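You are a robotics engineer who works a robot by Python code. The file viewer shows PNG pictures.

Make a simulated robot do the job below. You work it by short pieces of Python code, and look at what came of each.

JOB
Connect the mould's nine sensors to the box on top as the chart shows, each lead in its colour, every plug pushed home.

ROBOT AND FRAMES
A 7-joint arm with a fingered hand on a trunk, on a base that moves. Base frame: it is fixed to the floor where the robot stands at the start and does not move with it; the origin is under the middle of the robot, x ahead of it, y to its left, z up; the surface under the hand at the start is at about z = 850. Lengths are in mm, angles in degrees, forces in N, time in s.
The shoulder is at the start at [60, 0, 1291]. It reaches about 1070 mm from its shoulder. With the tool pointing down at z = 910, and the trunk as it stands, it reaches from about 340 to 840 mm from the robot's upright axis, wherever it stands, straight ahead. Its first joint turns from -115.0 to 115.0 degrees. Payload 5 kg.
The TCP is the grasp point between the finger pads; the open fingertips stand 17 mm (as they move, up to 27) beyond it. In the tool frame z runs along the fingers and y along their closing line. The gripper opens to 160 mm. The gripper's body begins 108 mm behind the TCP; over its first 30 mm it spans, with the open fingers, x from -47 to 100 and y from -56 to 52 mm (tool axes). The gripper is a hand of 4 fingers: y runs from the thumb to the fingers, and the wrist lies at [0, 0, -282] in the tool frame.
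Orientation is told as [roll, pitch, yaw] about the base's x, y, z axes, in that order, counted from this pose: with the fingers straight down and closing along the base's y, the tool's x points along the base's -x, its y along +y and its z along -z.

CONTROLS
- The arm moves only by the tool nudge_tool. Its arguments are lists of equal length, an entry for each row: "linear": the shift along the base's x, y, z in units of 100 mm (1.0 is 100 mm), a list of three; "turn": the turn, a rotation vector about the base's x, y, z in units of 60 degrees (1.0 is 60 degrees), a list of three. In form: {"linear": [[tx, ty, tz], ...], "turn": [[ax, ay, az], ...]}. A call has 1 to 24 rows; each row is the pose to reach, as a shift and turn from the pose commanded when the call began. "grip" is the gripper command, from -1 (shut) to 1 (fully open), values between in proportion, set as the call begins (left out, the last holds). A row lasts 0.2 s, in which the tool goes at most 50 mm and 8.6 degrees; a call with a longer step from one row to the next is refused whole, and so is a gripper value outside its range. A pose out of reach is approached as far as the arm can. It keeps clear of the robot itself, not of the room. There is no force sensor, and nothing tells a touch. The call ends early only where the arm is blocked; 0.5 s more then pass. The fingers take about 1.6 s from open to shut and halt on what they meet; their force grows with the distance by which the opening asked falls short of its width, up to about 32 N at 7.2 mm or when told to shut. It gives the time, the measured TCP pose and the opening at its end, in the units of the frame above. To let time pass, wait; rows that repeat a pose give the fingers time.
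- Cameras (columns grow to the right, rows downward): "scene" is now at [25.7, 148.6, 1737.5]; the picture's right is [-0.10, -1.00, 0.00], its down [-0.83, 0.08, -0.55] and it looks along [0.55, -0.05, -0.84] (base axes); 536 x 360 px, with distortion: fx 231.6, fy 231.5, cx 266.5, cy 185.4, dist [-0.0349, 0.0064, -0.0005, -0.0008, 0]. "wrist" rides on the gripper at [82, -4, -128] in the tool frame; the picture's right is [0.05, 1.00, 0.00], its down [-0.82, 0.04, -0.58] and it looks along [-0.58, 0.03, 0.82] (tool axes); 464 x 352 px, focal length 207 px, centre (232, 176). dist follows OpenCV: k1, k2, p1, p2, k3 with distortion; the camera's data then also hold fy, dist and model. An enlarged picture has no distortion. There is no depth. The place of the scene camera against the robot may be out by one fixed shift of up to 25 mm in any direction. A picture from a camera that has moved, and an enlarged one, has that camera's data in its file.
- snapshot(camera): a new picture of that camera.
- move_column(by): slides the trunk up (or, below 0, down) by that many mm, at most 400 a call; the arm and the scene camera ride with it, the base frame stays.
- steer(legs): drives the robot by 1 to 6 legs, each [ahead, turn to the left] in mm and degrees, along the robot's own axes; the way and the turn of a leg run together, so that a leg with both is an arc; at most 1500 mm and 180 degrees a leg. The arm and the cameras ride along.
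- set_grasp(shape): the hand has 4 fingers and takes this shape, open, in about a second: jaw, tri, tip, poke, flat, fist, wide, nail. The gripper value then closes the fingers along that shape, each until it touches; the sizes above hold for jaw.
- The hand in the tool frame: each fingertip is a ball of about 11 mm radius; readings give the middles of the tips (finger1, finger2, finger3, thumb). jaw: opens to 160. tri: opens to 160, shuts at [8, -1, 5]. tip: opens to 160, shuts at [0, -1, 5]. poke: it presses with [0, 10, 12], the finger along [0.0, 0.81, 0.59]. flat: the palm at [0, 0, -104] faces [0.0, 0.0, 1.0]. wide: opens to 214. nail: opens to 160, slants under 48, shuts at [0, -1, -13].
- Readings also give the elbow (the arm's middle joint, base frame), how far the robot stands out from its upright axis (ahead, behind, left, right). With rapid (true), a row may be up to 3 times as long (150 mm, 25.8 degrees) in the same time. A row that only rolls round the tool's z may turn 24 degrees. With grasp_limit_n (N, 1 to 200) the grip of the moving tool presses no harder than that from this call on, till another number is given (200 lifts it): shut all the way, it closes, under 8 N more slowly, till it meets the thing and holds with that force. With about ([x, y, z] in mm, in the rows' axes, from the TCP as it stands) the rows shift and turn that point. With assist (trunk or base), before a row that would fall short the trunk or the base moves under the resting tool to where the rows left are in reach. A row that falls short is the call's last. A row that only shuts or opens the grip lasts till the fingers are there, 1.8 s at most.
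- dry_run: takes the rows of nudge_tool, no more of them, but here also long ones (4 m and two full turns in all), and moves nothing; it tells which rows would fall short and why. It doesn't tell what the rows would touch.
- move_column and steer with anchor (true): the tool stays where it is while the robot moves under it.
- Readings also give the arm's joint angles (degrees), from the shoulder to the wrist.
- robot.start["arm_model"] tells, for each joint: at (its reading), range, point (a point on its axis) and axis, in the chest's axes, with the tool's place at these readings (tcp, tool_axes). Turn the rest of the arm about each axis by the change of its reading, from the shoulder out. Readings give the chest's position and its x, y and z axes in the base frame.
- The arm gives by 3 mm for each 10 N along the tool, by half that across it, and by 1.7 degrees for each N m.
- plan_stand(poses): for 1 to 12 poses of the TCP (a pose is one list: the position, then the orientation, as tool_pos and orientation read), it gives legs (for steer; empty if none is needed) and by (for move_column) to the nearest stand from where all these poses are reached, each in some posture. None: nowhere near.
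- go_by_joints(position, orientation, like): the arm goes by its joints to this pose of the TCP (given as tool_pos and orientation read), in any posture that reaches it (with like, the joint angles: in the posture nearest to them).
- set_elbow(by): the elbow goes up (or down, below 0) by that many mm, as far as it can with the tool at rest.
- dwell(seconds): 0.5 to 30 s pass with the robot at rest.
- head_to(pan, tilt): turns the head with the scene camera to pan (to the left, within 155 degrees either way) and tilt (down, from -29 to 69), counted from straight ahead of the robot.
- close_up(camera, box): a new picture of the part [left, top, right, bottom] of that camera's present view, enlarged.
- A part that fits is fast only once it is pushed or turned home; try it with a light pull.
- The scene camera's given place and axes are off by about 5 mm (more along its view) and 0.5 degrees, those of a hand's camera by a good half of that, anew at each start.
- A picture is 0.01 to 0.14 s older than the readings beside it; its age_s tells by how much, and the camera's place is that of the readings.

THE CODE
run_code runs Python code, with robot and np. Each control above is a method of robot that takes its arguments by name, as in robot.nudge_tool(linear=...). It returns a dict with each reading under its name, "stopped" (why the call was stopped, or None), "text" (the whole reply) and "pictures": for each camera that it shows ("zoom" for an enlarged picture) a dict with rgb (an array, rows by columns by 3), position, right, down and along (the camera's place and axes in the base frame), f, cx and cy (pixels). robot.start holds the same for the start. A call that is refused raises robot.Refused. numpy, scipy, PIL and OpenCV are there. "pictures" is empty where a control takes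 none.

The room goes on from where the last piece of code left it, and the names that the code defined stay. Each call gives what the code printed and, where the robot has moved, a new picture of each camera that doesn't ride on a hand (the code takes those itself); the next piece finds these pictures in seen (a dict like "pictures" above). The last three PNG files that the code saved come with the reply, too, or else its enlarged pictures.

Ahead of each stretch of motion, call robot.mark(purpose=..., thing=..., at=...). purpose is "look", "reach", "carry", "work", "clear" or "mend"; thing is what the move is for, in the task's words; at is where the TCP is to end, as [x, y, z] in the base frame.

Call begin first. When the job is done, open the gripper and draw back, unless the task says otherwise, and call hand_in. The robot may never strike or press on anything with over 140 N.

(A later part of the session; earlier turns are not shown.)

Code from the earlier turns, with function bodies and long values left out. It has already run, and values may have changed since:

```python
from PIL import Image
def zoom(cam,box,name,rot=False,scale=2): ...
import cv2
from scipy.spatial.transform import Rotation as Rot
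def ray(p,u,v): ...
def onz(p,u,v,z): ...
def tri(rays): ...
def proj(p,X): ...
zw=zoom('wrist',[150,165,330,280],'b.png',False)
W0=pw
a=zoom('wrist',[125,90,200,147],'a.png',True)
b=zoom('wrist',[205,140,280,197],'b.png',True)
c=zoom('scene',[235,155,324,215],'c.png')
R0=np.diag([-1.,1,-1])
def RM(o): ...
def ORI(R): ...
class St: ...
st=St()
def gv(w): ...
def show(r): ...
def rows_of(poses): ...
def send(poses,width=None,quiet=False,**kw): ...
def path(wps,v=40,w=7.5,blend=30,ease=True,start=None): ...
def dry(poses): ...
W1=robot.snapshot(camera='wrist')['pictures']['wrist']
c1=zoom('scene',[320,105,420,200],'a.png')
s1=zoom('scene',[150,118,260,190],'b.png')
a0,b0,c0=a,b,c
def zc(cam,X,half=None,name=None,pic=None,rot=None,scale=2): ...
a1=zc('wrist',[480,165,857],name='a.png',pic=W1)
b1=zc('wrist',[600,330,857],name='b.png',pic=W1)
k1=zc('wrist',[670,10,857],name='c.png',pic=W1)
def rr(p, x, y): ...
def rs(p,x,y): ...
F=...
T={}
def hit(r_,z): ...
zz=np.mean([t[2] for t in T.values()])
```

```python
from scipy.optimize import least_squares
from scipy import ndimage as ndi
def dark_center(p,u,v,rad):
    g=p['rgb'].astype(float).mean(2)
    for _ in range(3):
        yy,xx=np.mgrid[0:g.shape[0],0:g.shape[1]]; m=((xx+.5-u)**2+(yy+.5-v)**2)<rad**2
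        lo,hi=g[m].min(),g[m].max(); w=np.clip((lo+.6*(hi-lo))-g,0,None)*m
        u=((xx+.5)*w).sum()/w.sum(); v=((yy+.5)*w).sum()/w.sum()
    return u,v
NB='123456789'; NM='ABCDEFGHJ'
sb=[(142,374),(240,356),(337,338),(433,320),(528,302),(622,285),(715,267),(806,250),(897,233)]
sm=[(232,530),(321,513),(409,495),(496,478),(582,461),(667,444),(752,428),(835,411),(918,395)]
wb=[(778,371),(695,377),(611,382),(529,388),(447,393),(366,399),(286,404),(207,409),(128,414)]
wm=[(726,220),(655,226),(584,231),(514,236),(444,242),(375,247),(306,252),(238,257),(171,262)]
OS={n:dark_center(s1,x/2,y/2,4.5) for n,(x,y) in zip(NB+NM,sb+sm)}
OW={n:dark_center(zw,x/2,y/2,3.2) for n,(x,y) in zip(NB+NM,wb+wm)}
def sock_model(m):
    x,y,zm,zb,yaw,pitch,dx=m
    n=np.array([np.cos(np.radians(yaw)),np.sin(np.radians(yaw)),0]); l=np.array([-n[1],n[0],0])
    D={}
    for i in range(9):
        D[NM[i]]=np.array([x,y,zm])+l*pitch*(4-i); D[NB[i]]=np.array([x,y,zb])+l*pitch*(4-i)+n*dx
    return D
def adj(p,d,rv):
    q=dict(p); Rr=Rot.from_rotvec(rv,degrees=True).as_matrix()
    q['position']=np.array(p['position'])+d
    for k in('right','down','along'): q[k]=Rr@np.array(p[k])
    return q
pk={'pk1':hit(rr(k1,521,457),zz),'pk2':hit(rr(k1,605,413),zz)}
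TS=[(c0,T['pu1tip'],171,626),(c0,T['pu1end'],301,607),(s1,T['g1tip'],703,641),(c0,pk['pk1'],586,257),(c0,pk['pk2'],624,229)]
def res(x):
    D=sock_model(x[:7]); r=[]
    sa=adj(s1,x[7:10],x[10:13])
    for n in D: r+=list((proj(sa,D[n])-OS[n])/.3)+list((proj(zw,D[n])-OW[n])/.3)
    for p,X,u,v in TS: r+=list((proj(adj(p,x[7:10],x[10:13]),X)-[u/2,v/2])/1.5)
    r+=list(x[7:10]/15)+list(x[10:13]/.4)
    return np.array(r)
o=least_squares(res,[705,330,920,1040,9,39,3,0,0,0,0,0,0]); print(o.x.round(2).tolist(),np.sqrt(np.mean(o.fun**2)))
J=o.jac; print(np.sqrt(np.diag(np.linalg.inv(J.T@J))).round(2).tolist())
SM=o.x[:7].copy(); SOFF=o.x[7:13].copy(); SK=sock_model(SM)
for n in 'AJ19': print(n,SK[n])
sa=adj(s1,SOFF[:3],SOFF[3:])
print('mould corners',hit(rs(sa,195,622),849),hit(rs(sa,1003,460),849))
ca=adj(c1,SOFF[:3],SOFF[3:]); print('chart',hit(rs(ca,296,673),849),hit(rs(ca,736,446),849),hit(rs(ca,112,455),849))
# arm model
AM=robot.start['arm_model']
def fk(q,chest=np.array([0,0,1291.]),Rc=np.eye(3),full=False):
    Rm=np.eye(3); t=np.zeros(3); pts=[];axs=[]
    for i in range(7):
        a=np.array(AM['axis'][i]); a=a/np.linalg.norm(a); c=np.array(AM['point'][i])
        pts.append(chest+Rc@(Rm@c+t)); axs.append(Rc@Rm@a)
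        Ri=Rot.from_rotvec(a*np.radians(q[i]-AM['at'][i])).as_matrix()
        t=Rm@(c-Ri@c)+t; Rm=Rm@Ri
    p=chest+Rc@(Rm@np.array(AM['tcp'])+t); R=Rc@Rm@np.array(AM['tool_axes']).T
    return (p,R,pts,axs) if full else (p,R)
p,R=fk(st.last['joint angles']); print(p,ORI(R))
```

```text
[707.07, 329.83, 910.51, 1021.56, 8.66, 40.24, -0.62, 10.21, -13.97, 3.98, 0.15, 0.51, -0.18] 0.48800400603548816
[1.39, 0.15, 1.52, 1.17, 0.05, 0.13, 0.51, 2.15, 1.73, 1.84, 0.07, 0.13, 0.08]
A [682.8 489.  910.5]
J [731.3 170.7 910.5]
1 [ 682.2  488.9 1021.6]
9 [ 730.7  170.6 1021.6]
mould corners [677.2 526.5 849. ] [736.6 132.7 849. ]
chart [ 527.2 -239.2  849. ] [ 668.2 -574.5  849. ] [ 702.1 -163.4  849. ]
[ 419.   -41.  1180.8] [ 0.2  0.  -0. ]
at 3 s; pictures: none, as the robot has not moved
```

```python
def Rx(a): return Rot.from_euler('x',a,degrees=True).as_matrix()
def Ry(a): return Rot.from_euler('y',a,degrees=True).as_matrix()
def Rz(a): return Rot.from_euler('z',a,degrees=True).as_matrix()
def GR(psi,a=35,phi=6): return Rz(psi)@Ry(-a)@R0@Rx(-phi)
RNG=np.array(AM['range'])
def ik(p,R,q0,chest=np.array([0,0,1291.]),Rc=np.eye(3),it=60,clip=False):
    q=np.array(q0,float)
    for _ in range(it):
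        pp,RR,pts,axs=fk(q,chest,Rc,True)
        e=np.r_[(p-pp)/300,Rot.from_matrix(R@RR.T).as_rotvec()]
        if np.linalg.norm(e)<1e-4: break
        J=np.array([np.r_[np.cross(a,pp-c)/300,a] for a,c in zip(axs,pts)]).T
        dq=J.T@np.linalg.solve(J@J.T+1e-3*np.eye(6),e); s=min(1,.25/np.abs(dq).max())
        q+=np.degrees(dq*s)
        if clip: q=np.clip(q,RNG[:,0],RNG[:,1])
    return q,np.linalg.norm(e),pts[3]
def ikpath(poses,q0,**k):
    q=q0
    for p,R in poses: q,e,el=ik(p,R,q,**k)
    return q,e,el
tg={'pink':([655,0,860],48),'J':(SK['J']-[25,4,0],8.7),'A':(SK['A']-[25,4,0],8.7),'1':(SK['1']-[25,4,0],8.7),'black':([400,-400,860],-85),'purple':([460,140,860],90),'green':([595,260,860],82),'orange':([755,-70,860],0),'white':([615,365,860],-12),'blue':([500,345,860],-45),'red':([670,120,860],30),'yellow':([835,-125,860],120)}
for n,(p,ps) in tg.items():
    pa=path([(np.array(p,float),GR(ps))]); q,e,el=ikpath(pa,st.last['joint angles'])
    print(n,q,round(e,3),el); print('    ',dry([(np.array(p,float),GR(ps))]).replace('\n',' | ')[:400])
```

```text
pink [  43.7   69.1   35.4   99.4    6.2   17.  -184.2] 0.0 [ 345.5 -241.3 1398.7]
     every row is in reach | fingertips at the last pose, as now bent (base frame): [[538.0, 52.0, 864.0], [639.0, 15.0, 859.0], [571.0, 88.0, 899.0], [682.0, -19.0, 855.0]]
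J [ -8.8  52.7   5.  107.1   0.6 -17.2 -81.8] 0.0 [ 387.2   53.6 1494.2]
     every row is in reach | fingertips at the last pose, as now bent (base frame): [[648.0, 280.0, 915.0], [703.0, 188.0, 909.0], [697.0, 288.0, 949.0], [714.0, 134.0, 906.0]]
A [-57.2  63.9 -19.1  82.9 -26.    5.4 -24.7] 0.0 [ 268.   298.4 1428.1]
     every row is in reach | fingertips at the last pose, as now bent (base frame): [[600.0, 599.0, 915.0], [655.0, 506.0, 909.0], [649.0, 606.0, 949.0], [666.0, 453.0, 906.0]]
1 [-50.3  50.1  -8.7  87.1 -43.   16.4 -22.7] 0.0 [ 270.   243.7 1509.3]
     every row is in reach | fingertips at the last pose, as now bent (base frame): [[599.0, 599.0, 1026.0], [654.0, 506.0, 1021.0], [648.0, 606.0, 1060.0], [665.0, 453.0, 1017.0]]
black [  4.6  64.3 -34.3 124.6   5.5 -28.4 -13.6] 0.0 [ 419.6  -51.7 1429.8]
     every row is in reach | fingertips at the last pose, as now bent (base frame): [[516.0, -350.0, 864.0], [421.0, -399.0, 859.0], [521.0, -399.0, 899.0], [366.0, -406.0, 855.0]]
purple [  31.4   62.8   30.4  117.    10.6   22.8 -216.6] 0.0 [ 377.3 -170.7 1437.5]
     every row is in reach | fingertips at the last pose, as now bent (base frame): [[338.0, 101.0, 864.0], [438.0, 141.0, 859.0], [338.0, 150.0, 899.0], [493.0, 144.0, 855.0]]
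green [  17.6   70.7   36.1   94.8   -2.7   25.9 -187. ] 0.0 [ 425.1  -91.6 1388.7]
     every row is in reach | fingertips at the last pose, as now bent (base frame): [[469.0, 238.0, 864.0], [573.0, 264.0, 859.0], [476.0, 287.0, 899.0], [628.0, 259.0, 855.0]]
orange [  26.4   64.3   20.    96.2    0.9  -11.5 -109.4] 0.0 [ 392.5 -150.4 1425.5]
     every row is in reach | fingertips at the last pose, as now bent (base frame): [[715.0, 51.0, 864.0], [755.0, -49.0, 859.0], [764.0, 51.0, 899.0], [758.0, -103.0, 855.0]]
white [-70.   68.9 -33.7  97.2 -18.3  -0.2   0. ] 0.0 [ 208.3  342.4 1399.7]
     every row is in reach | fingertips at the last pose, as now bent (base frame): [[601.0, 492.0, 864.0], [620.0, 386.0, 859.0], [649.0, 481.0, 899.0], [611.0, 332.0, 855.0]]
blue [-62.8  61.7  -9.4  98.1 -63.7  40.2  49.2] 0.0 [ 230.1  316.1 1440.2]
     every row is in reach | fingertips at the last pose, as now bent (base frame): [[557.0, 459.0, 864.0], [515.0, 360.0, 859.0], [592.0, 424.0, 899.0], [478.0, 319.0, 855.0]]
red [  25.8   65.3   31.7  107.3   -0.9  -11.6 -131.9] 0.0 [ 398.2 -140.4 1422. ]
     every row is in reach | fingertips at the last pose, as now bent (base frame): [[575.0, 205.0, 864.0], [660.0, 139.0, 859.0], [617.0, 230.0, 899.0], [689.0, 93.0, 855.0]]
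yellow [  13.7   99.5   39.8    0.   -57.4  118.7 -267.3] 0.43 [ 432.1  -97.4 1233.7]
     would fall short: row 1 (row 1: joint 7 at its end (1 is at the shoulder); short by 221.0 mm and 52.0 degrees; no clear posture reaches the last pose from here; it does with the base 200.0 mm ahead and 0.0 to the left and the trunk moved by -150.0; with assist the robot looks for a place from which the rows are in reach) | fingertips at the last pose, as now bent (base frame): [[749.0, -219.0, 864
at 3 s; pictures: scene
```

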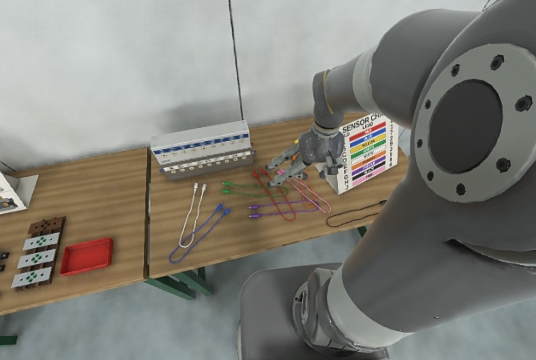

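```python
PL=St(); PL.r=7.5; PL.L=29.; PL.pin=10.; PL.rel=9.
def projn(p,X):
    d=np.atleast_2d(X)-p['position']; z=d@p['along']
    return np.c_[p['cx']+p['f']*(d@p['right'])/z,p['cy']+p['f']*(d@p['down'])/z]
def dirv(yaw,pit=0): 
    return np.array([np.cos(np.radians(yaw))*np.cos(np.radians(pit)),np.sin(np.radians(yaw))*np.cos(np.radians(pit)),np.sin(np.radians(pit))])
def circ(c,d,r,n=72):
    a=np.cross(d,[0.01,0.02,1]); a/=np.linalg.norm(a); b=np.cross(d,a); t=np.arange(n)*2*np.pi/n
    return c+r*(np.cos(t)[:,None]*a+np.sin(t)[:,None]*b)
def hull(uv): return cv2.convexHull(uv.astype(np.float32))[:,0,:].astype(float)
def plug_polys(p,c,d,r=None,L=None):
    """c: middle of the body, d: axis toward the pin"""
    r=r or PL.r; L=L or PL.L; b=.6
    body=hull(projn(p,np.r_[circ(c+d*L/2,d,r-b),circ(c+d*(L/2-b),d,r),circ(c-d*(L/2-b),d,r),circ(c-d*L/2,d,r-b)]))
    rel=hull(projn(p,np.r_[circ(c-d*L/2,d,4.4),circ(c-d*(L/2+PL.rel),d,3)]))
    pin=hull(projn(p,np.r_[circ(c+d*L/2,d,3),circ(c+d*(L/2+PL.pin-3),d,3),circ(c+d*(L/2+PL.pin-.9),d,2.1),circ(c+d*(L/2+PL.pin),d,.3)]))
    return body,rel,pin
def sdist(poly,pts):
    a=poly; b=np.roll(poly,-1,0); e=b-a; ln=np.maximum((e**2).sum(1),1e-9)
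    w=pts[:,None,:]-a[None]; t=np.clip((w*e).sum(2)/ln,0,1); dd=np.linalg.norm(w-t[...,None]*e,axis=2).min(1)
    cr=e[None,:,0]*w[...,1]-e[None,:,1]*w[...,0]; ins=(cr>=-1e-6).all(1)|(cr<=1e-6).all(1)
    return np.where(ins,-dd,dd)
def samp(poly,n):
    q=np.r_[poly,poly[:1]]; s=np.r_[0,np.cumsum(np.linalg.norm(np.diff(q,axis=0),axis=1))]; t=np.arange(n)*s[-1]/n
    P=np.c_[np.interp(t,s,q[:,0]),np.interp(t,s,q[:,1])]; T_=np.roll(P,-1,0)-np.roll(P,1,0); N=np.c_[T_[:,1],-T_[:,0]]; N/=np.linalg.norm(N,axis=1)[:,None]
    if ((P-P.mean(0))*N).sum()<0: N=-N
    return P,N
HUE=dict(red=0,orange=24,yellow=50,green=135,blue=221,purple=270,pink=325)
def likeness(rgb,col):
    x=cv2.GaussianBlur(rgb,(0,0),.7).astype(np.float32)/255; h,s,v=cv2.split(cv2.cvtColor(x,cv2.COLOR_RGB2HSV)); sg=lambda t:1/(1+np.exp(-np.clip(t,-30,30)))
    if col=='white': return sg((.17-s)/.03)*sg((v-.5)/.04)
    if col=='black': return sg((.23-v)/.025)*sg((.35-s)/.06)
    dh=np.abs((h-HUE[col]+180)%360-180)
    smin=dict(orange=.68,yellow=.68,pink=.2,red=.55).get(col,.42); hw=dict(orange=11,yellow=12,red=12).get(col,25)
    return sg((hw-dh)/2.5)*sg((s-smin)/.04)
def edges(p,col,c,d,rng,n=120):
    key='like_'+col
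    if key not in p: p[key]=likeness(p['rgb'],col); p['blur']=cv2.GaussianBlur(p['rgb'].astype(np.float32),(0,0),.7)
    body,rel,pin=plug_polys(p,c,d); P,N=samp(body,n)
    sc=p['f']/((c-p['position'])@p['along'])
    cab=hull(projn(p,np.r_[circ(c-d*PL.L/2,d,4.4),circ(c-d*(PL.L/2+20),d,3)]))
    keep=sdist(cab,P)>.8*sc
    if (p['position']-c)@d>PL.L/2 or col in('white','black'): keep&=sdist(pin,P)>.5*sc
    t=np.arange(-rng-3,rng+3.01,.25); H,Wd=p[key].shape; out=[]
    for a,nn in zip(P[keep],N[keep]):
        uv=a+t[:,None]*nn-.5
        if uv.min()<0 or uv[:,0].max()>Wd-1 or uv[:,1].max()>H-1: continue
        lk=ndi.map_coordinates(p[key],[uv[:,1],uv[:,0]],order=1)
        k=np.convolve(lk,np.r_[-np.ones(12),0,np.ones(12)]/12,'same'); k[:12]=0;k[-12:]=0
        i=np.argmax(k-.15*np.abs(t)/rng)
        if k[i]<.4: continue
        cl=np.stack([ndi.map_coordinates(p['blur'][...,j],[uv[:,1],uv[:,0]],order=1) for j in range(3)],1)
        ci,co=cl[i-12],cl[i+12]; f=(cl[i-12:i+13]-co)@(ci-co)/max(((ci-co)**2).sum(),1e-6)
        out.append(a+nn*(t[i-12]+.25*(np.clip(f,0,1).sum()-.5)))
    return np.array(out).reshape(-1,2)
def fit_plug(pics,col,unpack,x0,prior=None,rngs=(3,2,1,.6)):
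    x=np.array(x0,float)
    for rg in rngs:
        c,d=unpack(x)[:2]
        E=[edges(p,col,c,d,max(2,rg*p['f']/((c-p['position'])@p['along']))) for p in pics]
        def f(x):
            u=unpack(x); r=[sdist(plug_polys(p,*u)[0],e) for p,e in zip(pics,E) if len(e)]
            return np.r_[np.concatenate(r),prior(x) if prior else []]
        o=least_squares(f,x,loss='cauchy',f_scale=max(.7,rg*.7),diff_step=None,x_scale=1.,jac=lambda x:np.array([(f(x+np.eye(len(x))[i]*.05)-f(x-np.eye(len(x))[i]*.05))/.1 for i in range(len(x))]).T,max_nfev=25); x=o.x
    return x,E,float(np.median(np.abs(o.fun))),sum(map(len,E))
def overlay(p,items,E=None,rot=True,scale=2,marks=()):
    im=cv2.resize(p['rgb'],None,fx=scale,fy=scale,interpolation=cv2.INTER_CUBIC)
    for u in items:
        for pl in plug_polys(p,*u): cv2.polylines(im,[np.round((pl*scale-.5)*16).astype(np.int32)],True,(0,255,255),1,cv2.LINE_AA,4)
    if E is not None:
        for e in E: cv2.circle(im,tuple(np.round((e*scale-.5)*16).astype(int).tolist()),20,(255,255,0),-1,cv2.LINE_AA,4)
    for m in marks:
        m=np.atleast_2d(m); uv=np.round((projn(p,m)*scale-.5)*16).astype(np.int32)
        if len(m)==1: cv2.circle(im,tuple(uv[0].tolist()),40,(255,0,255),-1,cv2.LINE_AA,4)
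        else: cv2.polylines(im,[uv],True,(255,0,255),1,cv2.LINE_AA,4)
    return im[::-1,::-1].copy() if rot else im
def save(name,*ims): Image.fromarray(np.concatenate(ims,1)).save(name)
ZA=856.5
ims=[]
for p in (a0,a1):
  for k in('pu1','pu2'):
    tip,end=T[k+'tip'],T[k+'end']; c=(tip+end)/2; yw=np.degrees(np.arctan2(*(tip-end)[1::-1]))
    un=lambda x:(np.array([x[0],x[1],ZA]),dirv(x[2]),x[3],x[4])
    x,E,e,n=fit_plug([p],'purple',un,[c[0],c[1],yw,7.5,29]); print(k,x.round(2).tolist(),e,n)
  ims.append(overlay(p,[un(x)],E[0]))
save('a.png',ims[0]);save('b.png',ims[1])
```

```text
pu1 [500.96, 143.09, 93.83, 7.17, 27.6] 0.07084693008736934 96
pu2 [459.89, 144.45, 90.32, 7.31, 27.48] 0.08726912628932046 96
pu1 [498.36, 141.62, 94.03, 7.26, 27.83] 0.1710330160940663 106
pu2 [457.33, 142.87, 90.52, 7.43, 27.58] 0.22277794852298746 105
at 3 s; pictures: a.png, b.png
```

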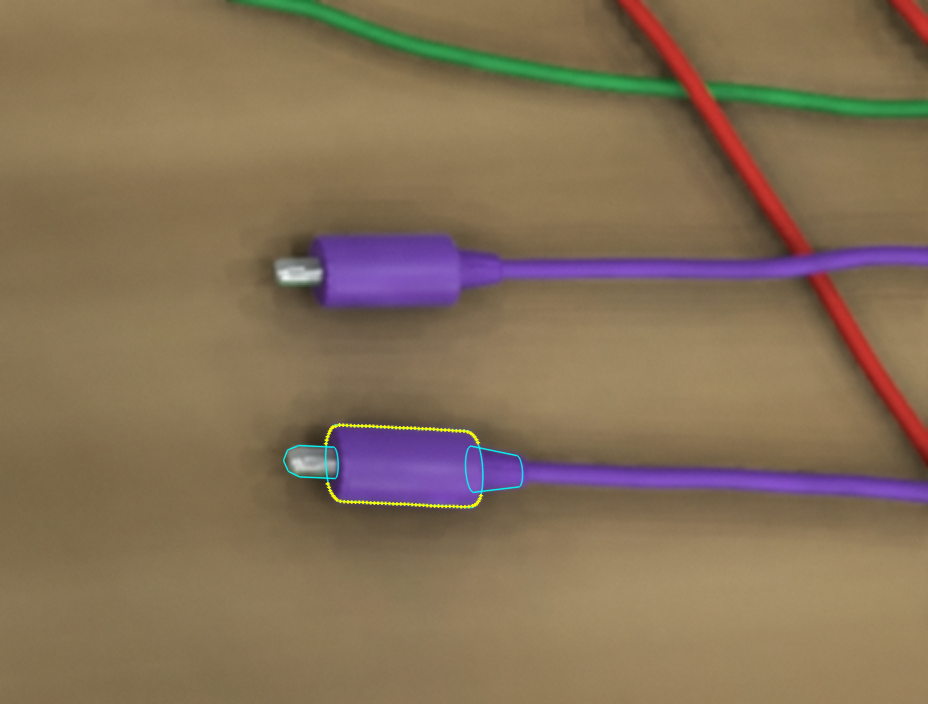

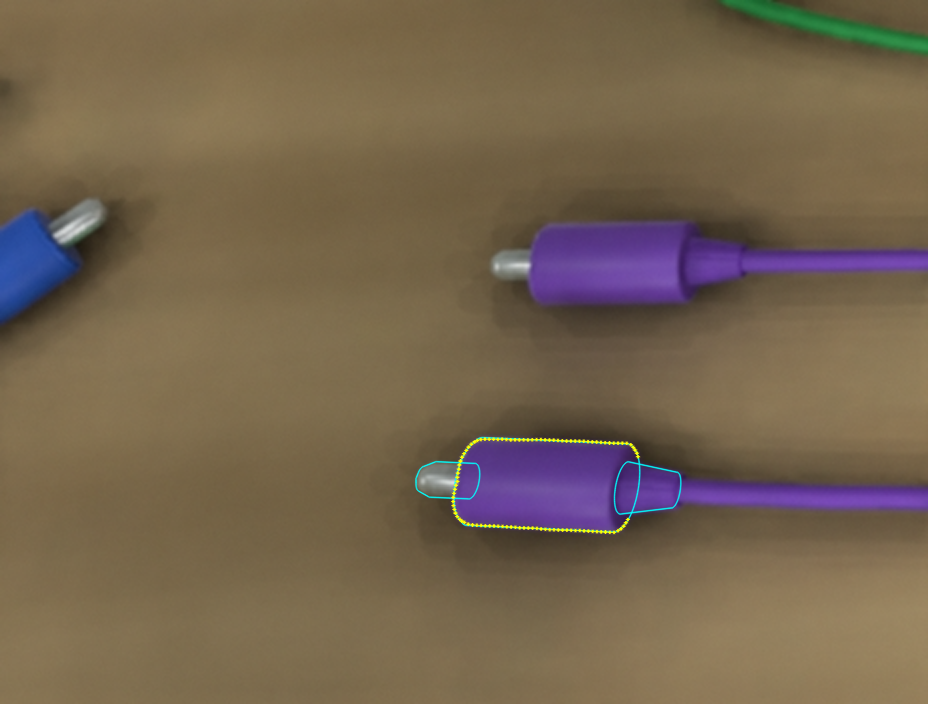

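```python
PL.r=7.3; PL.L=27.8
def fit_table(p,col,c,yaw,z=None,rngs=(3,2,1,.6)):
    z=z or ZA
    un=lambda x:(np.array([x[0],x[1],z]),dirv(x[2]))
    x,E,e,n=fit_plug(p if isinstance(p,list) else [p],col,un,[c[0],c[1],yaw],rngs=rngs)
    return un(x)[0],x[2],E,e,n
def from_clicks(p,tip,end,f=rr,z=None):
    a=hit(f(p,*tip),z or ZA); b=hit(f(p,*end),z or ZA); return (a+b)/2,np.degrees(np.arctan2(a[1]-b[1],a[0]-b[0]))
P1=fit_table(k1,'pink',*from_clicks(k1,(408,314),(521,457)),rngs=(1.5,1,.6)); P2=fit_table(k1,'pink',*from_clicks(k1,(468,288),(605,413)),rngs=(1.5,1,.6))
print(P1[0],P1[1],P1[3:],P2[0],P2[1],P2[3:])
save('a.png',overlay(k1,[(P1[0],dirv(P1[1])),(P2[0],dirv(P2[1]))]))
# chart ridge
o_,d_=rr(W1,926,110)
for z in (1050,1080,1110,1140): print(z,hit((o_,d_),z), hit(rs(ca,300,168),z))
```

```text
[661.7   9.5 856.5] 38.3283042361976 (0.1837992900138488, 85) [671.7  -5.7 856.5] 44.84724865235218 (0.19997008261435434, 86)
1050 [ 930.8 -608.9 1050. ] [ 746.2 -247.7 1050. ]
1080 [ 861.9 -543.4 1080. ] [ 715.4 -231.1 1080. ]
1110 [ 793.  -477.9 1110. ] [ 684.6 -214.5 1110. ]
1140 [ 724.1 -412.4 1140. ] [ 653.8 -198.  1140. ]
at 3 s; pictures: a.png
```

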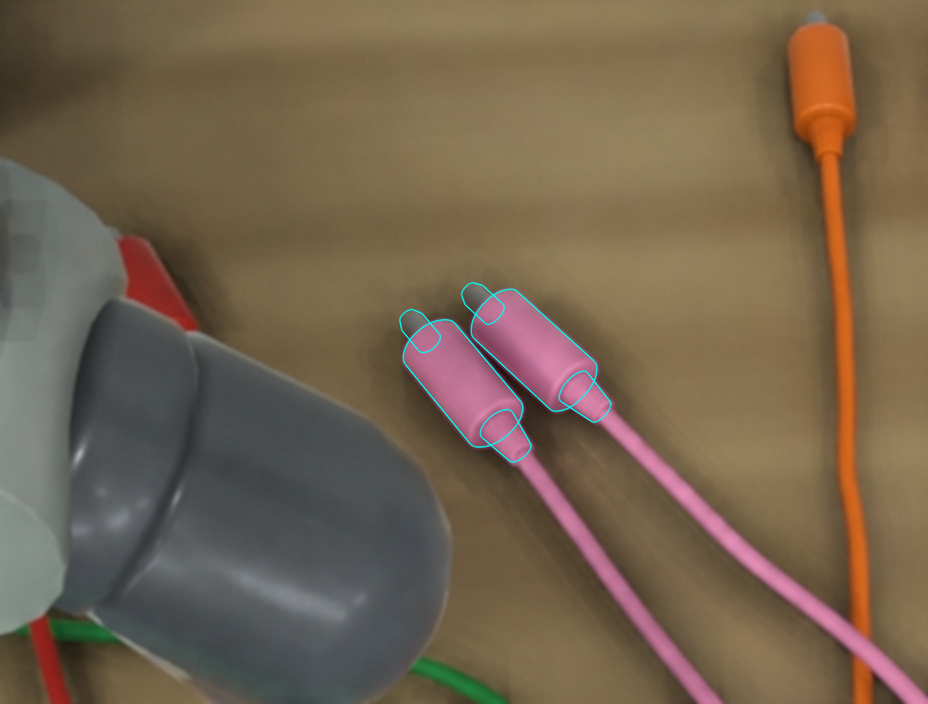

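```python
ZT=849.5
def capsule(a,b,r,n=4): return [np.r_[np.array(a)+(np.array(b)-np.array(a))*s,r] for s in np.linspace(0,1,n)]
HS=[];HN=[]
def addh(name,l): HS.extend(l); HN.extend([name]*len(l))
for sx,nm in((30,'f1'),(-30,'f3')): addh(nm,capsule([sx,123.5,-12.4],[sx,108,-33],11,3)+capsule([sx,108,-33],[sx,45,-105],15,6))
addh('f2',capsule([0,20,4.6],[0,41,-13],11,3)+capsule([0,41,-13],[0,56,-51],13,3)+capsule([0,56,-51],[0,40,-105],16,3))
addh('th',capsule([0,-30,3],[0,-43,-18],11,3)+capsule([0,-43,-18],[0,-63,-54],14,3)+capsule([0,-63,-54],[0,-40,-105],18,3))
addh('palm',[np.array([x,y,z,25.]) for x in(-25,25) for y in(-32,0,32) for z in(-128,-160)])
addh('cam',[np.array([86,-4,-124,20.]),np.array([60,-4,-135,15.])])
addh('wrist',capsule([0,0,-190],[0,0,-300],52,4))
HS=np.array(HS);HN=np.array(HN)
def d_box(X,lo,hi):
    q=np.maximum(lo-X,X-hi); return np.linalg.norm(np.maximum(q,0),axis=1)+np.minimum(q.max(1),0)
def d_mould(X):
    L=(X-np.array([SM[0],SM[1],0]))@Rz(SM[4])
    return np.minimum(d_box(L,np.array([0,-200,800]),np.array([200,200,1078])),d_box(L,np.array([20,-228,880]),np.array([120,228,950])))
def d_chart(X):
    D=X-np.array([527,-239,ZT]); s=D@[.388,-.922,0]; t=D@[.922,.388,0]
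    d2=sdist(np.array([[0,0],[157,259],[192,0.]]),np.c_[t,D[:,2]]); d1=np.maximum(-s,s-365)
    return np.hypot(np.maximum(d1,0),np.maximum(d2,0))+np.minimum(np.maximum(d1,d2),0)
def chest_of(r): return dict(chest=np.array(r['chest position'],float),Rc=np.array(r['chest axes'],float).T)
def check(poses,extra=None):
    best={}; q=st.last['joint angles']; ck=chest_of(st.last); pp=[(st.p,st.R)]+list(poses); dense=[]
    for (p0,Ra),(p1,Rb) in zip(pp[:-1],pp[1:]): dense+=[((p0+p1)/2,Rot.from_matrix([Ra,Rb]).mean().as_matrix()),(p1,Rb)]
    for i,(p,R) in enumerate(dense):
        q,e,el=ik(p,R,q,it=8,clip=True,**ck); wr=p+R@[0,0,-282]
        arm=np.array(capsule(el,wr,60,7))
        X=np.r_[p+HS[:,:3]@R.T,arm[:,:3]]; rad=np.r_[HS[:,3],arm[:,3]]; nm=np.r_[HN,['arm']*7]
        for k,dd in(('table',X[:,2]-ZT),('mould',d_mould(X)),('chart',d_chart(X))):
            dd=dd-rad; j=dd.argmin()
            if k not in best or dd[j]<best[k][0]: best[k]=(round(float(dd[j]),1),str(nm[j]),i//2)
    print('clearance',best,'rows',len(poses)); t=dry(poses[:24]); print(t.split('fingertips')[0][:500])
    return best
PIN=np.array([0,-3.5,4.])   # pinch centre in the tool frame
def tcp_for(pinch,R): return np.array(pinch)-R@PIN
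c,yw=P1[0],P1[1]; R=GR(yw); d=dirv(yw)
pre=tcp_for(c-d*7-d*25+[0,0,55],R)
pa=path([(pre+[-30,-15,70],R),(pre,R)]); check(pa)
robot.mark(purpose='reach',thing='pink lead, first plug',at=tcp_for(c-d*7+[0,0,4],R).tolist())
r=send(pa)
def wview(name='w.png'):
    p=robot.snapshot(camera='wrist')['pictures']['wrist']
    if name: Image.fromarray(p['rgb']).rotate(180).resize((928,704),Image.LANCZOS).save(name)
    return p
W2=wview()
k2=zc('wrist',(P1[0]+P2[0])/2,half=60,pic=W2)
Q1=fit_table(k2,'pink',P1[0],P1[1]); Q2=fit_table(k2,'pink',P2[0],P2[1])
print(Q1[0],Q1[1],Q1[3:],Q2[0],Q2[1],Q2[3:])
save('a.png',overlay(k2,[(Q1[0],dirv(Q1[1])),(Q2[0],dirv(Q2[1]))]))
```

```text
clearance {'table': (49.5, 'th', 10), 'mould': (159.3, 'f2', 10), 'chart': (70.3, 'palm', 10)} rows 11
every row is in reach

t 6.2 pos [631.6, -7.9, 915.4] ori [6.0, -34.9, 38.3] w 34.7 stopped None
  cmd [632.7  -9.5 915.1] [  6.  -35.   38.3] tips [[30.0, 124.7, -15.0], [-0.1, 27.5, 6.2], [-30.7, 124.7, -14.9], [-0.8, -30.7, 3.8]] q [50.4, 61.5, 40.7, 111.4, -4.1, 7.6, -160.4] elb [308.5, -254.2, 1448.2] chest [0.5, 0.4, 1291.6]
[663.8  11.2 856.5] 37.902770891758315 (0.7610084269495951, 102) [674.3  -4.5 856.5] 45.82464044323916 (0.8118920198148893, 102)
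at 6 s; pictures: scene, w.png, a.png
```

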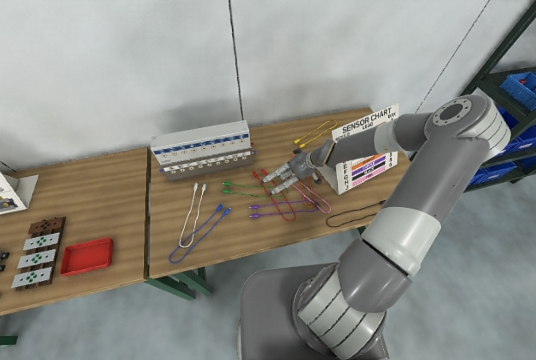

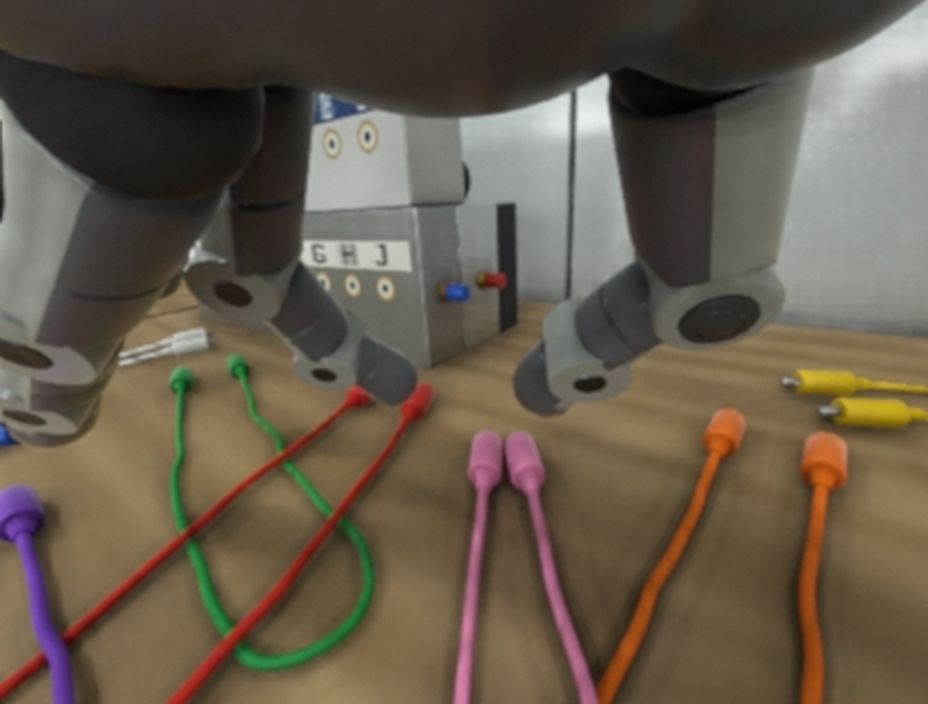

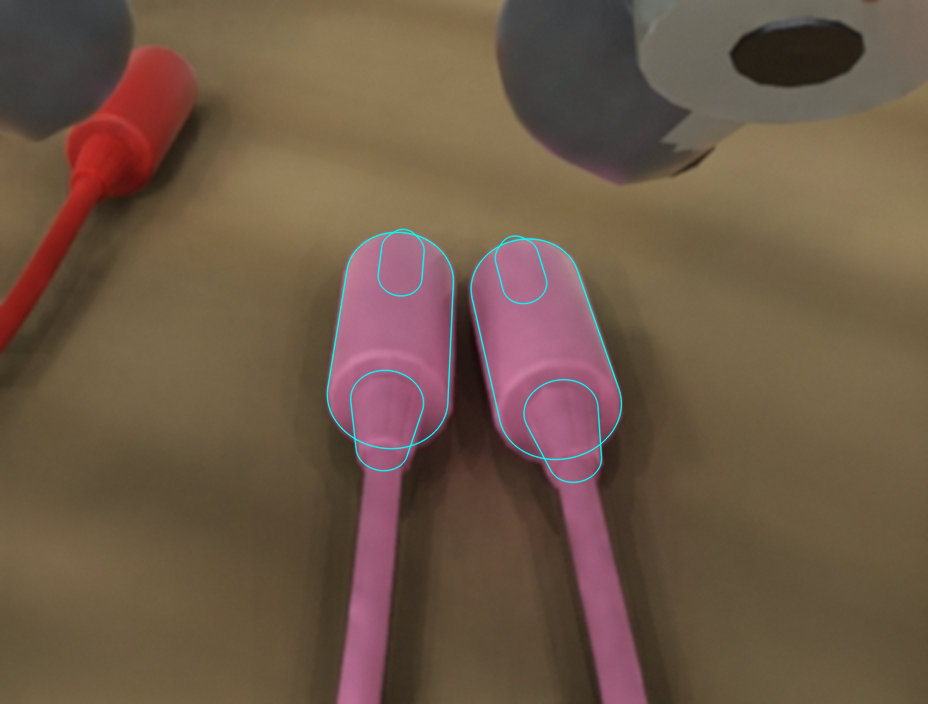

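```python
r2=st.last
def pose_of(r): return np.array(r['tool_pos'],float),RM(r['orientation'])
CAMP=np.array([82.,-4,-128])
for p,r in((W0,robot.start),(W1,st.r1),(W2,r2)):
    tp,tR=pose_of(r); print(tR.T@(p['position']-tp),np.round(tR.T@p['along'],4).tolist(),np.round(tR.T@p['right'],4).tolist(), 'fk',fk(r['joint angles'],**chest_of(r))[0],ORI(fk(r['joint angles'],**chest_of(r))[1]),tp)
for Q in(Q1,Q2):
    un=lambda x:(np.array([x[0],x[1],857.]),dirv(x[2]),x[3],x[4])
    x,E,e,n=fit_plug([k2],'pink',un,[*Q[0][:2],Q[1],7.5,28]); print(x.round(2).tolist(),e,n)
tp,tR=pose_of(r2)
f2=zc('wrist',tp+tR@[0,0,5],half=62,pic=W2)
mk=[]
for t in (r2['fingertips'][1],r2['fingertips'][3]):
    X=tp+tR@t; v=X-f2['position']; v/=np.linalg.norm(v); mk+=[circ(X,v,11),X]
save('a.png',overlay(f2,[],marks=mk))
m2=zc('wrist',(SK['H']+SK['8'])/2,half=70,pic=W2)
save('b.png',overlay(m2,[],marks=[SK[k] for k in 'GHJ89']))
```

```text
[  80.1   -4.1 -128.5] [-0.5764, 0.0301, 0.8167] [0.0522, 0.9987, 0.0] fk [ 370.   299.6 1244.2] [ 0.  -0.1 -0. ] [ 370.4  299.3 1243.2]
[  81.5   -4.8 -127.2] [-0.5757, 0.0313, 0.8172] [0.0527, 0.9986, -0.0011] fk [ 418.9  -40.7 1180.8] [ 0.2  0.  -0. ] [ 419.3  -40.2 1181. ]
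[  80.3   -5.4 -129.9] [-0.578, 0.0298, 0.8155] [0.0517, 0.9986, 0.0001] fk [633.3  -9.6 916. ] [  6.  -35.   38.3] [631.6  -7.9 915.4]
[663.14, 10.36, 38.44, 7.59, 27.1] 0.12648928068716767 102
[673.27, -5.06, 45.32, 7.63, 27.03] 0.1855878771938839 102
at 6 s; pictures: a.png, b.png
```

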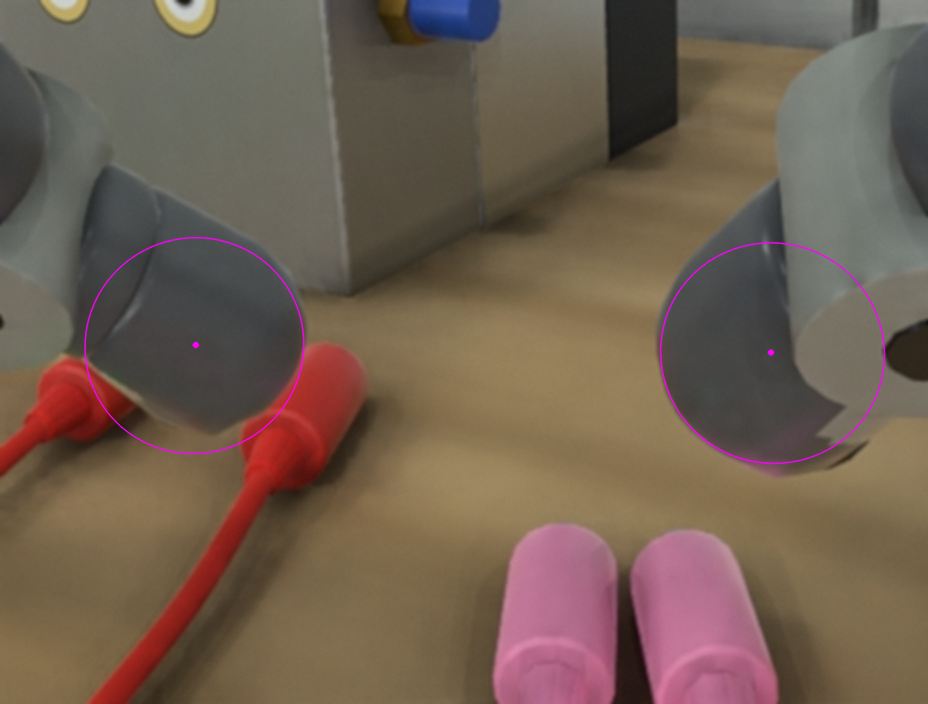

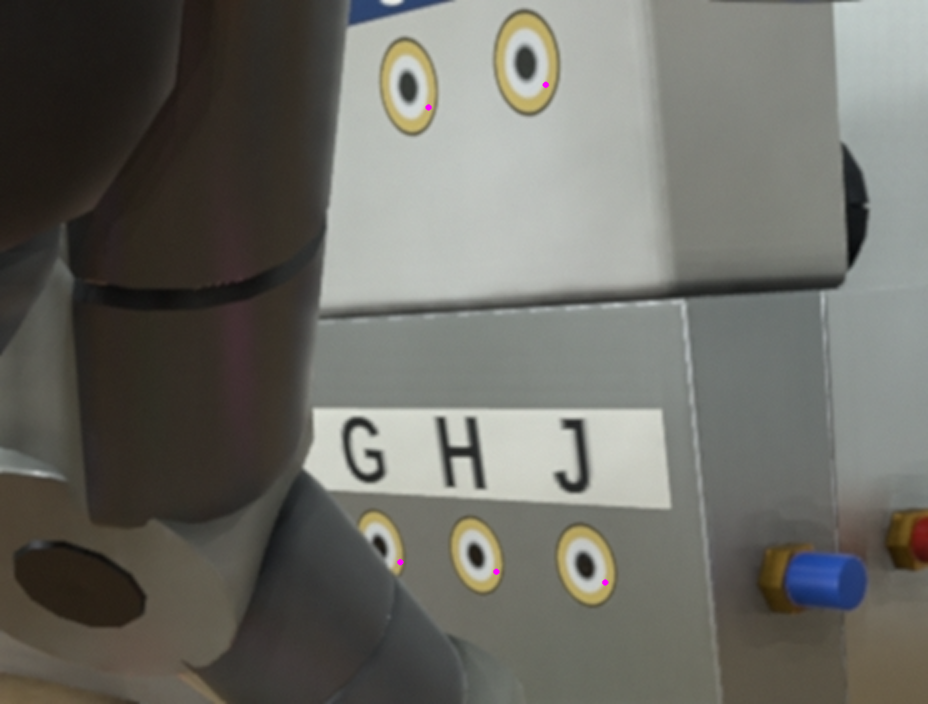

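```python
def est_pose(r,cp=None,cR=None):
    tp,tR=pose_of(r); fp,fR=fk(r['joint angles'],**chest_of(r)); Ps=[tp,fp];Rs=[tR,fR]
    if cp is not None: Ps+=[cp,cp]; Rs+=[cR,cR]
    return np.mean(Ps,0),Rot.from_matrix(Rs).mean().as_matrix()
CAMR=np.array([[0.0522,0.9987,0.0],[0,0,0],[-0.5767,0.0304,0.8164]]); CAMR[1]=np.cross(CAMR[2],CAMR[0]); CAMR=Rot.from_matrix(CAMR.T).as_matrix()  # columns right, down, along
MOUNT=np.zeros(6); CAMP=np.array([81.3,-4.2,-128.2])
def setcam(p,tp,tR,m=None):
    m=MOUNT if m is None else m
    q=dict(p); Rc=tR@Rot.from_rotvec(m[3:],degrees=True).as_matrix()@CAMR
    q['position']=tp+tR@(CAMP+m[:3]); q['right'],q['down'],q['along']=Rc.T
    return q
VIEW={0:est_pose(robot.start),1:est_pose(st.r1,np.array([420,-40,1180.]),RM([0,0,0])),2:est_pose(r2,st.p,st.R)}
SOBS=[(0,zw,n,OW[n]) for n in OW]
H_,W_=m2['rgb'].shape[:2]
for n,(x,y) in {'8':(408,87),'9':(525,62),'H':(476,555),'J':(585,565)}.items(): SOBS.append((2,m2,n,dark_center(m2,W_-x/2,H_-y/2,11)))
POBS=[];PLUG={}
def addp(v,p,name,col,c,yw,rngs=(3,2,1,.6)):
    un=lambda x:(np.array([x[0],x[1],857.]),dirv(x[2]),x[3],x[4])
    x,E,e,n=fit_plug([p],col,un,[c[0],c[1],yw,7.4,27.5],rngs=rngs); print(v,name,x.round(2).tolist(),round(e,2),n)
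    POBS.append((v,p,name,E[0])); PLUG.setdefault(name,x[:3].copy()); return un(x)
addp(0,a0,'pu1','purple',[501,143],94);addp(0,a0,'pu2','purple',[460,144],90);addp(1,a1,'pu1','purple',[498,142],94);addp(1,a1,'pu2','purple',[457,143],90)
addp(1,k1,'pk1','pink',P1[0],P1[1],(1,.6));addp(1,k1,'pk2','pink',P2[0],P2[1],(1,.6));addp(2,k2,'pk1','pink',Q1[0],Q1[1],(1,.6));addp(2,k2,'pk2','pink',Q2[0],Q2[1],(1,.6))
u=addp(0,b0,'g1','green',*from_clicks(b0,(724,322),(916,364)));u2=addp(0,b0,'g2','green',*from_clicks(b0,(699,459),(897,513)))
addp(1,b1,'g2','green',u2[0],PLUG['g2'][2])
u3=addp(1,k1,'or1','orange',*from_clicks(k1,(815,8),(829,155)))
g2_=zc('wrist',(u[0]+u2[0])/2,pic=W2); o2_=zc('wrist',u3[0]+[0,-20,0],half=50,pic=W2)
ims=[overlay(g2_,[addp(2,g2_,'g1','green',u[0],PLUG['g1'][2],(6,3,1,.6)),addp(2,g2_,'g2','green',u2[0],PLUG['g2'][2],(6,3,1,.6))],scale=1),overlay(o2_,[addp(2,o2_,'or1','orange',u3[0],PLUG['or1'][2],(5,3,1,.6))],scale=1)]
save('a.png',*ims)
names=list(PLUG)
def unp(x):
    m=x[:6]; sm_=x[6:13]; zt,r_,L_=x[13:16]; vs={v:(VIEW[v][0]+x[16+6*i:19+6*i],Rot.from_rotvec(x[19+6*i:22+6*i],degrees=True).as_matrix()@VIEW[v][1]) for i,v in enumerate(VIEW)}
    k=16+6*len(VIEW); pl={n:x[k+3*i:k+3*i+3] for i,n in enumerate(names)}; return m,sm_,zt,r_,L_,vs,pl
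def resb(x):
    m,sm_,zt,r_,L_,vs,pl=unp(x); D=sock_model(sm_); r=[m[:3]/2,m[3:]/.25,[(zt-850)/3,(sm_[5]-40)/.3]]
    for i in range(len(VIEW)): r+=[x[16+6*i:19+6*i]/.5,x[19+6*i:22+6*i]/.06]
    for v,p,n,uv in SOBS: r.append((projn(setcam(p,*vs[v],m),D[n])[0]-uv)/.4)
    for v,p,n,E in POBS: r.append(sdist(plug_polys(setcam(p,*vs[v],m),np.r_[pl[n][:2],zt+r_],dirv(pl[n][2]),r_,L_)[0],E[::3])/1.5)
    return np.concatenate(r)
def njac(f,h=.02): return lambda x:np.array([(f(x+np.eye(len(x))[i]*h)-f(x-np.eye(len(x))[i]*h))/(2*h) for i in range(len(x))]).T
x0=np.r_[MOUNT,SM,850,7.4,27.5,np.zeros(6*len(VIEW)),np.concatenate([PLUG[n] for n in names])]
o=least_squares(resb,x0,jac=njac(resb),max_nfev=10,loss='soft_l1'); sd=np.sqrt(np.diag(np.linalg.inv(o.jac.T@o.jac)))
print('mount',o.x[:6].round(2).tolist(),sd[:6].round(2).tolist()); print('sock',o.x[6:13].round(2).tolist(),sd[6:13].round(2).tolist()); print('zt r L',o.x[13:16].round(2).tolist(),sd[13:16].round(2).tolist()); print(o.x[16:34].round(2).tolist(),np.sqrt(np.mean(o.fun**2))); print(unp(o.x)[-1])
```

```text
0 pu1 [500.76, 143.18, 93.79, 7.17, 27.39] 0.08 95
0 pu2 [459.72, 144.56, 90.3, 7.3, 27.22] 0.1 95
1 pu1 [498.18, 141.41, 94.06, 7.25, 27.71] 0.16 105
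1 pu2 [457.21, 142.66, 90.55, 7.41, 27.48] 0.22 105
1 pk1 [661.28, 9.39, 38.27, 7.39, 27.85] 0.1 85
1 pk2 [671.27, -5.74, 45.17, 7.4, 27.77] 0.07 86
2 pk1 [663.14, 10.36, 38.44, 7.59, 27.1] 0.13 102
2 pk2 [673.27, -5.06, 45.31, 7.63, 27.03] 0.19 102
0 g1 [632.09, 259.62, 77.41, 7.04, 27.47] 0.09 105
0 g2 [592.17, 264.9, 74.49, 7.15, 27.46] 0.1 105
1 g2 [589.25, 262.95, 74.88, 7.1, 27.65] 0.2 105
1 or1 [755.66, -70.24, 4.62, 7.21, 27.44] 0.12 104
2 g1 [629.29, 255.09, 78.91, 7.2, 15.2] 0.35 39
2 g2 [588.14, 259.84, 78.56, 7.14, 15.34] 0.36 30
Traceback (most recent call last):
  File "code16", line 28, in <module>
    ims=[overlay(g2_,[addp(2,g2_,'g1','green',u[0],PLUG['g1'][2],(6,3,1,.6)),addp(2,g2_,'g2','green',u2[0],PLUG['g2'][2],(6,3,1,.6))],scale=1),overlay(o2_,[addp(2,o2_,'or1','orange',u3[0],PLUG['or1'][2],(5,3,1,.6))],scale=1)]
                                                                                                                                                            ~~~~^^^^^^^^^^^^^^^^^^^^^^^^^^^^^^^^^^^^^^^^^^^^^^^^^^^^^^
  File "code16", line 20, in addp
    x,E,e,n=fit_plug([p],col,un,[c[0],c[1],yw,7.4,27.5],rngs=rngs); print(v,name,x.round(2).tolist(),round(e,2),n)
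            ~~~~~~~~^^^^^^^^^^^^^^^^^^^^^^^^^^^^^^^^^^^^^^^^^^^^^^
  File "code12", line 66, in fit_plug
    o=least_squares(f,x,loss='cauchy',f_scale=max(.7,rg*.7),diff_step=None,x_scale=1.,jac=lambda x:np.array([(f(x+np.eye(len(x))[i]*.05)-f(x-np.eye(len(x))[i]*.05))/.1 for i in range(len(x))]).T,max_nfev=25); x=o.x
  File "code12", line 65, in f
    return np.r_[np.concatenate(r),prior(x) if prior else []]
                 ~~~~~~~~~~~~~~^^^
ValueError: need at least one array to concatenate
at 6 s; pictures: 043_zoom.png, 044_zoom.png
```

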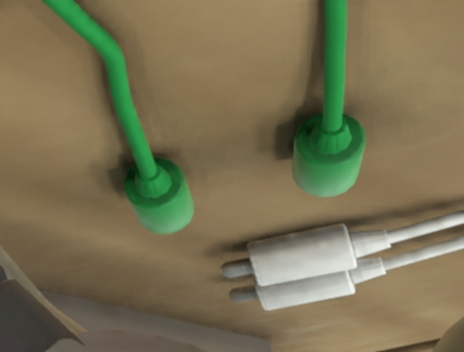

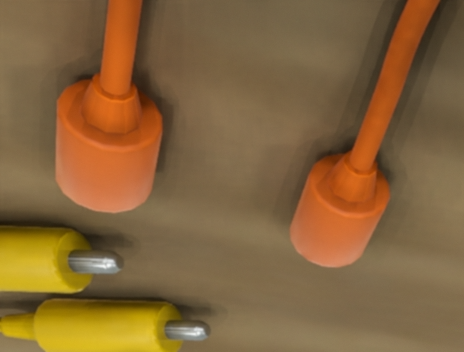

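```python
def likeness(rgb,col):
    x=cv2.GaussianBlur(rgb.astype(np.float32),(0,0),.7)+6; Rr,G,B=x[...,0],x[...,1],x[...,2]; sg=lambda t:1/(1+np.exp(-np.clip(t/.035,-30,30)))
    rg=np.log(Rr/G); gb=np.log(G/B); v=np.log(x.mean(2))
    if col=='white': return sg(.2-(rg+gb))*sg(.2+(rg+gb))*sg(.15-abs(rg))*sg(v-np.log(130))
    if col=='black': return sg((np.log(62)-v)/2)*sg(.25-abs(rg+gb))
    return dict(orange=lambda:sg(rg-.38)*sg(gb-.25)*sg(1.1-rg),green=lambda:sg(-rg-.15)*sg(gb),yellow=lambda:sg(gb-.62)*sg(.33-rg)*sg(rg+.2),
      blue=lambda:sg(-rg-.12)*sg(-gb-.25),purple=lambda:sg(-gb-.22)*sg(rg-.08)*sg(-gb-rg-.05),pink=lambda:sg(rg-.2)*sg(-gb-.03)*sg(rg+gb+.02),red=lambda:sg(rg-.55)*sg(.3-abs(gb)))[col]()
POBS=[o for o in POBS if not(o[0]==2 and o[2][0]=='g')]
for p in(g2_,o2_):
    for k in list(p):
        if k.startswith('like_'): del p[k]
ims=[overlay(g2_,[addp(2,g2_,'g1','green',u[0],PLUG['g1'][2],(6,3,1,.6)),addp(2,g2_,'g2','green',u2[0],PLUG['g2'][2],(6,3,1,.6))],scale=1),overlay(o2_,[addp(2,o2_,'or1','orange',u3[0],PLUG['or1'][2],(5,3,1,.6))],scale=1)]
save('a.png',*ims)
names=list(PLUG)
def unp(x):
    m=x[:6]; sm_=x[6:13]; zt,r_,L_=x[13:16]; vs={v:(VIEW[v][0]+x[16+6*i:19+6*i],Rot.from_rotvec(x[19+6*i:22+6*i],degrees=True).as_matrix()@VIEW[v][1]) for i,v in enumerate(VIEW)}
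    k=16+6*len(VIEW); pl={n:x[k+3*i:k+3*i+3] for i,n in enumerate(names)}; return m,sm_,zt,r_,L_,vs,pl
def resb(x):
    m,sm_,zt,r_,L_,vs,pl=unp(x); D=sock_model(sm_); r=[m[:3]/2,m[3:]/.25,[(zt-850)/3,(sm_[5]-40)/.3]]
    for i in range(len(VIEW)): r+=[x[16+6*i:19+6*i]/.5,x[19+6*i:22+6*i]/.06]
    for v,p,n,uv in SOBS: r.append((projn(setcam(p,*vs[v],m),D[n])[0]-uv)/.4)
    for v,p,n,E in POBS: r.append(sdist(plug_polys(setcam(p,*vs[v],m),np.r_[pl[n][:2],zt+r_],dirv(pl[n][2]),r_,L_)[0],E[::3])/1.5)
    return np.concatenate(r)
def njac(f,h=.02): return lambda x:np.array([(f(x+np.eye(len(x))[i]*h)-f(x-np.eye(len(x))[i]*h))/(2*h) for i in range(len(x))]).T
x0=np.r_[MOUNT,SM,850,7.4,27.5,np.zeros(6*len(VIEW)),np.concatenate([PLUG[n] for n in names])]
o=least_squares(resb,x0,jac=njac(resb),max_nfev=10,loss='soft_l1'); sd=np.sqrt(np.diag(np.linalg.inv(o.jac.T@o.jac)))
print('mount',o.x[:6].round(2).tolist(),sd[:6].round(2).tolist()); print('sock',o.x[6:13].round(2).tolist(),sd[6:13].round(2).tolist()); print('zt r L',o.x[13:16].round(2).tolist(),sd[13:16].round(2).tolist()); print(o.x[16:34].round(2).tolist(),np.sqrt(np.mean(o.fun**2))); print(unp(o.x)[-1])
```

```text
2 g1 [630.96, 262.48, 77.84, 7.36, 28.49] 0.17 102
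2 g2 [590.61, 267.69, 75.18, 7.56, 27.2] 0.2 99
2 or1 [758.44, -70.15, 4.64, 7.49, 27.38] 0.13 96
mount [-0.19, 0.13, 0.14, -0.12, -0.08, 0.15] [1.54, 1.59, 1.55, 0.11, 0.12, 0.15]
sock [707.09, 329.84, 910.54, 1021.62, 8.61, 40.22, -0.62] [3.48, 1.44, 3.81, 3.03, 0.21, 0.3, 1.11]
zt r L [849.93, 7.3, 27.5] [1.73, 0.04, 0.22]
[0.02, -0.0, -0.03, -0.11, 0.03, 0.13, 0.0, 0.03, -0.02, 0.17, 0.18, -0.12, 0.07, 0.2, 0.03, 0.02, -0.06, -0.33] 2.1824410443749165
{'pu1': array([500.7, 143.2,  93.8]), 'pu2': array([459.6, 144.6,  90.3]), 'pk1': array([661.4,   9.3,  38.3]), 'pk2': array([671.3,  -5.8,  45.2]), 'g1': array([632. , 259.6,  77.4]), 'g2': array([592.1, 264.9,  74.5]), 'or1': array([755.7, -70.3,   4.6])}
at 6 s; pictures: a.png
```

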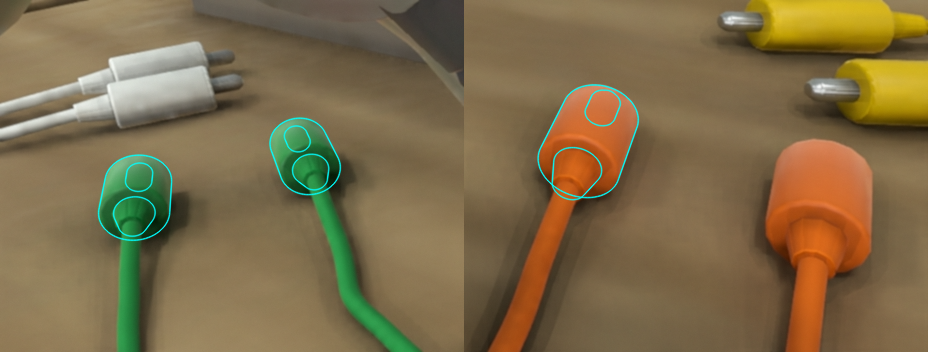

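```python
def gn(f,x,it=8,h=.02,k=2.):
    x=np.array(x,float); Jf=njac(f,h)
    for _ in range(it):
        r=f(x); J=Jf(x); w=1/np.sqrt(np.maximum(1,np.abs(r)/k)); A=J*w[:,None]
        dx=-np.linalg.solve(A.T@A+1e-6*np.eye(len(x)),A.T@(r*w)); x=x+dx
        if np.abs(dx).max()<.005: break
    return x,np.sqrt(np.diag(np.linalg.inv(A.T@A+1e-9*np.eye(len(x))))),f(x)
xb,sd,rb=gn(resb,x0,it=7)
print('mount',xb[:6].round(2).tolist(),sd[:6].round(2).tolist()); print('sock',xb[6:13].round(2).tolist(),sd[6:13].round(2).tolist()); print('zt r L',xb[13:16].round(2).tolist(),sd[13:16].round(2).tolist()); print(xb[16:34].round(2).tolist(),np.sqrt(np.mean(rb**2))); print(unp(xb)[-1])
```

```text
mount [-0.0, -0.71, -0.11, 0.06, 0.08, 0.05] [1.27, 1.44, 1.49, 0.06, 0.08, 0.1]
sock [702.36, 327.81, 913.26, 1023.15, 8.77, 40.0, 0.12] [1.03, 1.31, 1.48, 1.44, 0.13, 0.09, 0.26]
zt r L [848.43, 7.37, 27.55] [1.52, 0.03, 0.18]
[-0.1, 0.03, -0.17, -0.05, 0.02, 0.01, -0.02, 0.08, 0.06, 0.05, -0.0, 0.01, 0.13, -0.1, 0.16, 0.02, -0.0, -0.02] 0.3023473289551754
{'pu1': array([499.3, 141.1,  93.9]), 'pu2': array([458.1, 142.3,  90.5]), 'pk1': array([662.8,   8.4,  38.4]), 'pk2': array([672.9,  -6.8,  45.2]), 'g1': array([630.8, 257.6,  77.7]), 'g2': array([590.8, 262.8,  75. ]), 'or1': array([757.3, -71.5,   4.6])}
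at 6 s; pictures: none, as the robot has not moved
```

```python
MOUNT=xb[:6].copy(); SM=xb[6:13].copy(); SK=sock_model(SM); ZT=848.4; PL.r=7.37; PL.L=27.6; ZA=ZT+PL.r
PIN=np.array([0,-1.6,5.]); ZP=ZT+11+1.5
c=np.r_[unp(xb)[-1]['pk1'][:2],ZT]; yw=38.4; d=dirv(yw); l=dirv(yw+90); R=GR(yw)
TH=np.array([-0.3,-30.7,3.8])
def th(lat,h,ax=-7): return (c+d*ax+l*lat+[0,0,h+.8]-R@TH,R)
pa=[th(-20,56,-24),th(-12,38,-11),th(-9.5,26),th(-13,21.5),th(-17.5,19.6),th(-21.5,17.8),th(-25.3,15.8),th(-29.5,13.3),th(-33.5,11.2),th(-29.5,11.1)]
check(pa); r=send(pa)
def cur(p):
    tp,tR=est_pose(st.last,st.p,st.R); return setcam(p,tp,tR)
def wz(X,half=None,name=None):
    return cur(zc('wrist',X,half=half,name=name))
W3=wview()
k3=wz(c+[0,0,8],half=62)
Q1=fit_table(k3,'pink',c,yw); print(Q1[0],Q1[1],Q1[3:])
save('a.png',overlay(k3,[(Q1[0],dirv(Q1[1]))]))
zc('scene',c+[0,0,30],name='b.png');
```

```text
clearance {'table': (1.4, 'th', 9), 'mould': (129.7, 'f2', 2), 'chart': (62.0, 'arm', 8)} rows 10
every row is in reach

t 8.7 pos [653.7, 2.4, 870.7] ori [5.3, -35.2, 38.8] w 35.3 stopped None
  cmd [653.6   1.9 865.9] [  6.  -35.   38.4] tips [[30.0, 124.7, -15.0], [-0.1, 27.5, 6.2], [-30.7, 124.7, -14.9], [0.1, -28.6, 2.5]] q [46.9, 68.7, 39.3, 105.7, -16.5, 5.1, -149.1] elb [329.4, -249.6, 1405.0] chest [-1.5, 0.5, 1292.3]
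[659.8   4.5 855.8] 38.77698108114827 (0.5336763922902857, 101)
at 9 s; pictures: scene, w.png, a.png, b.png
```

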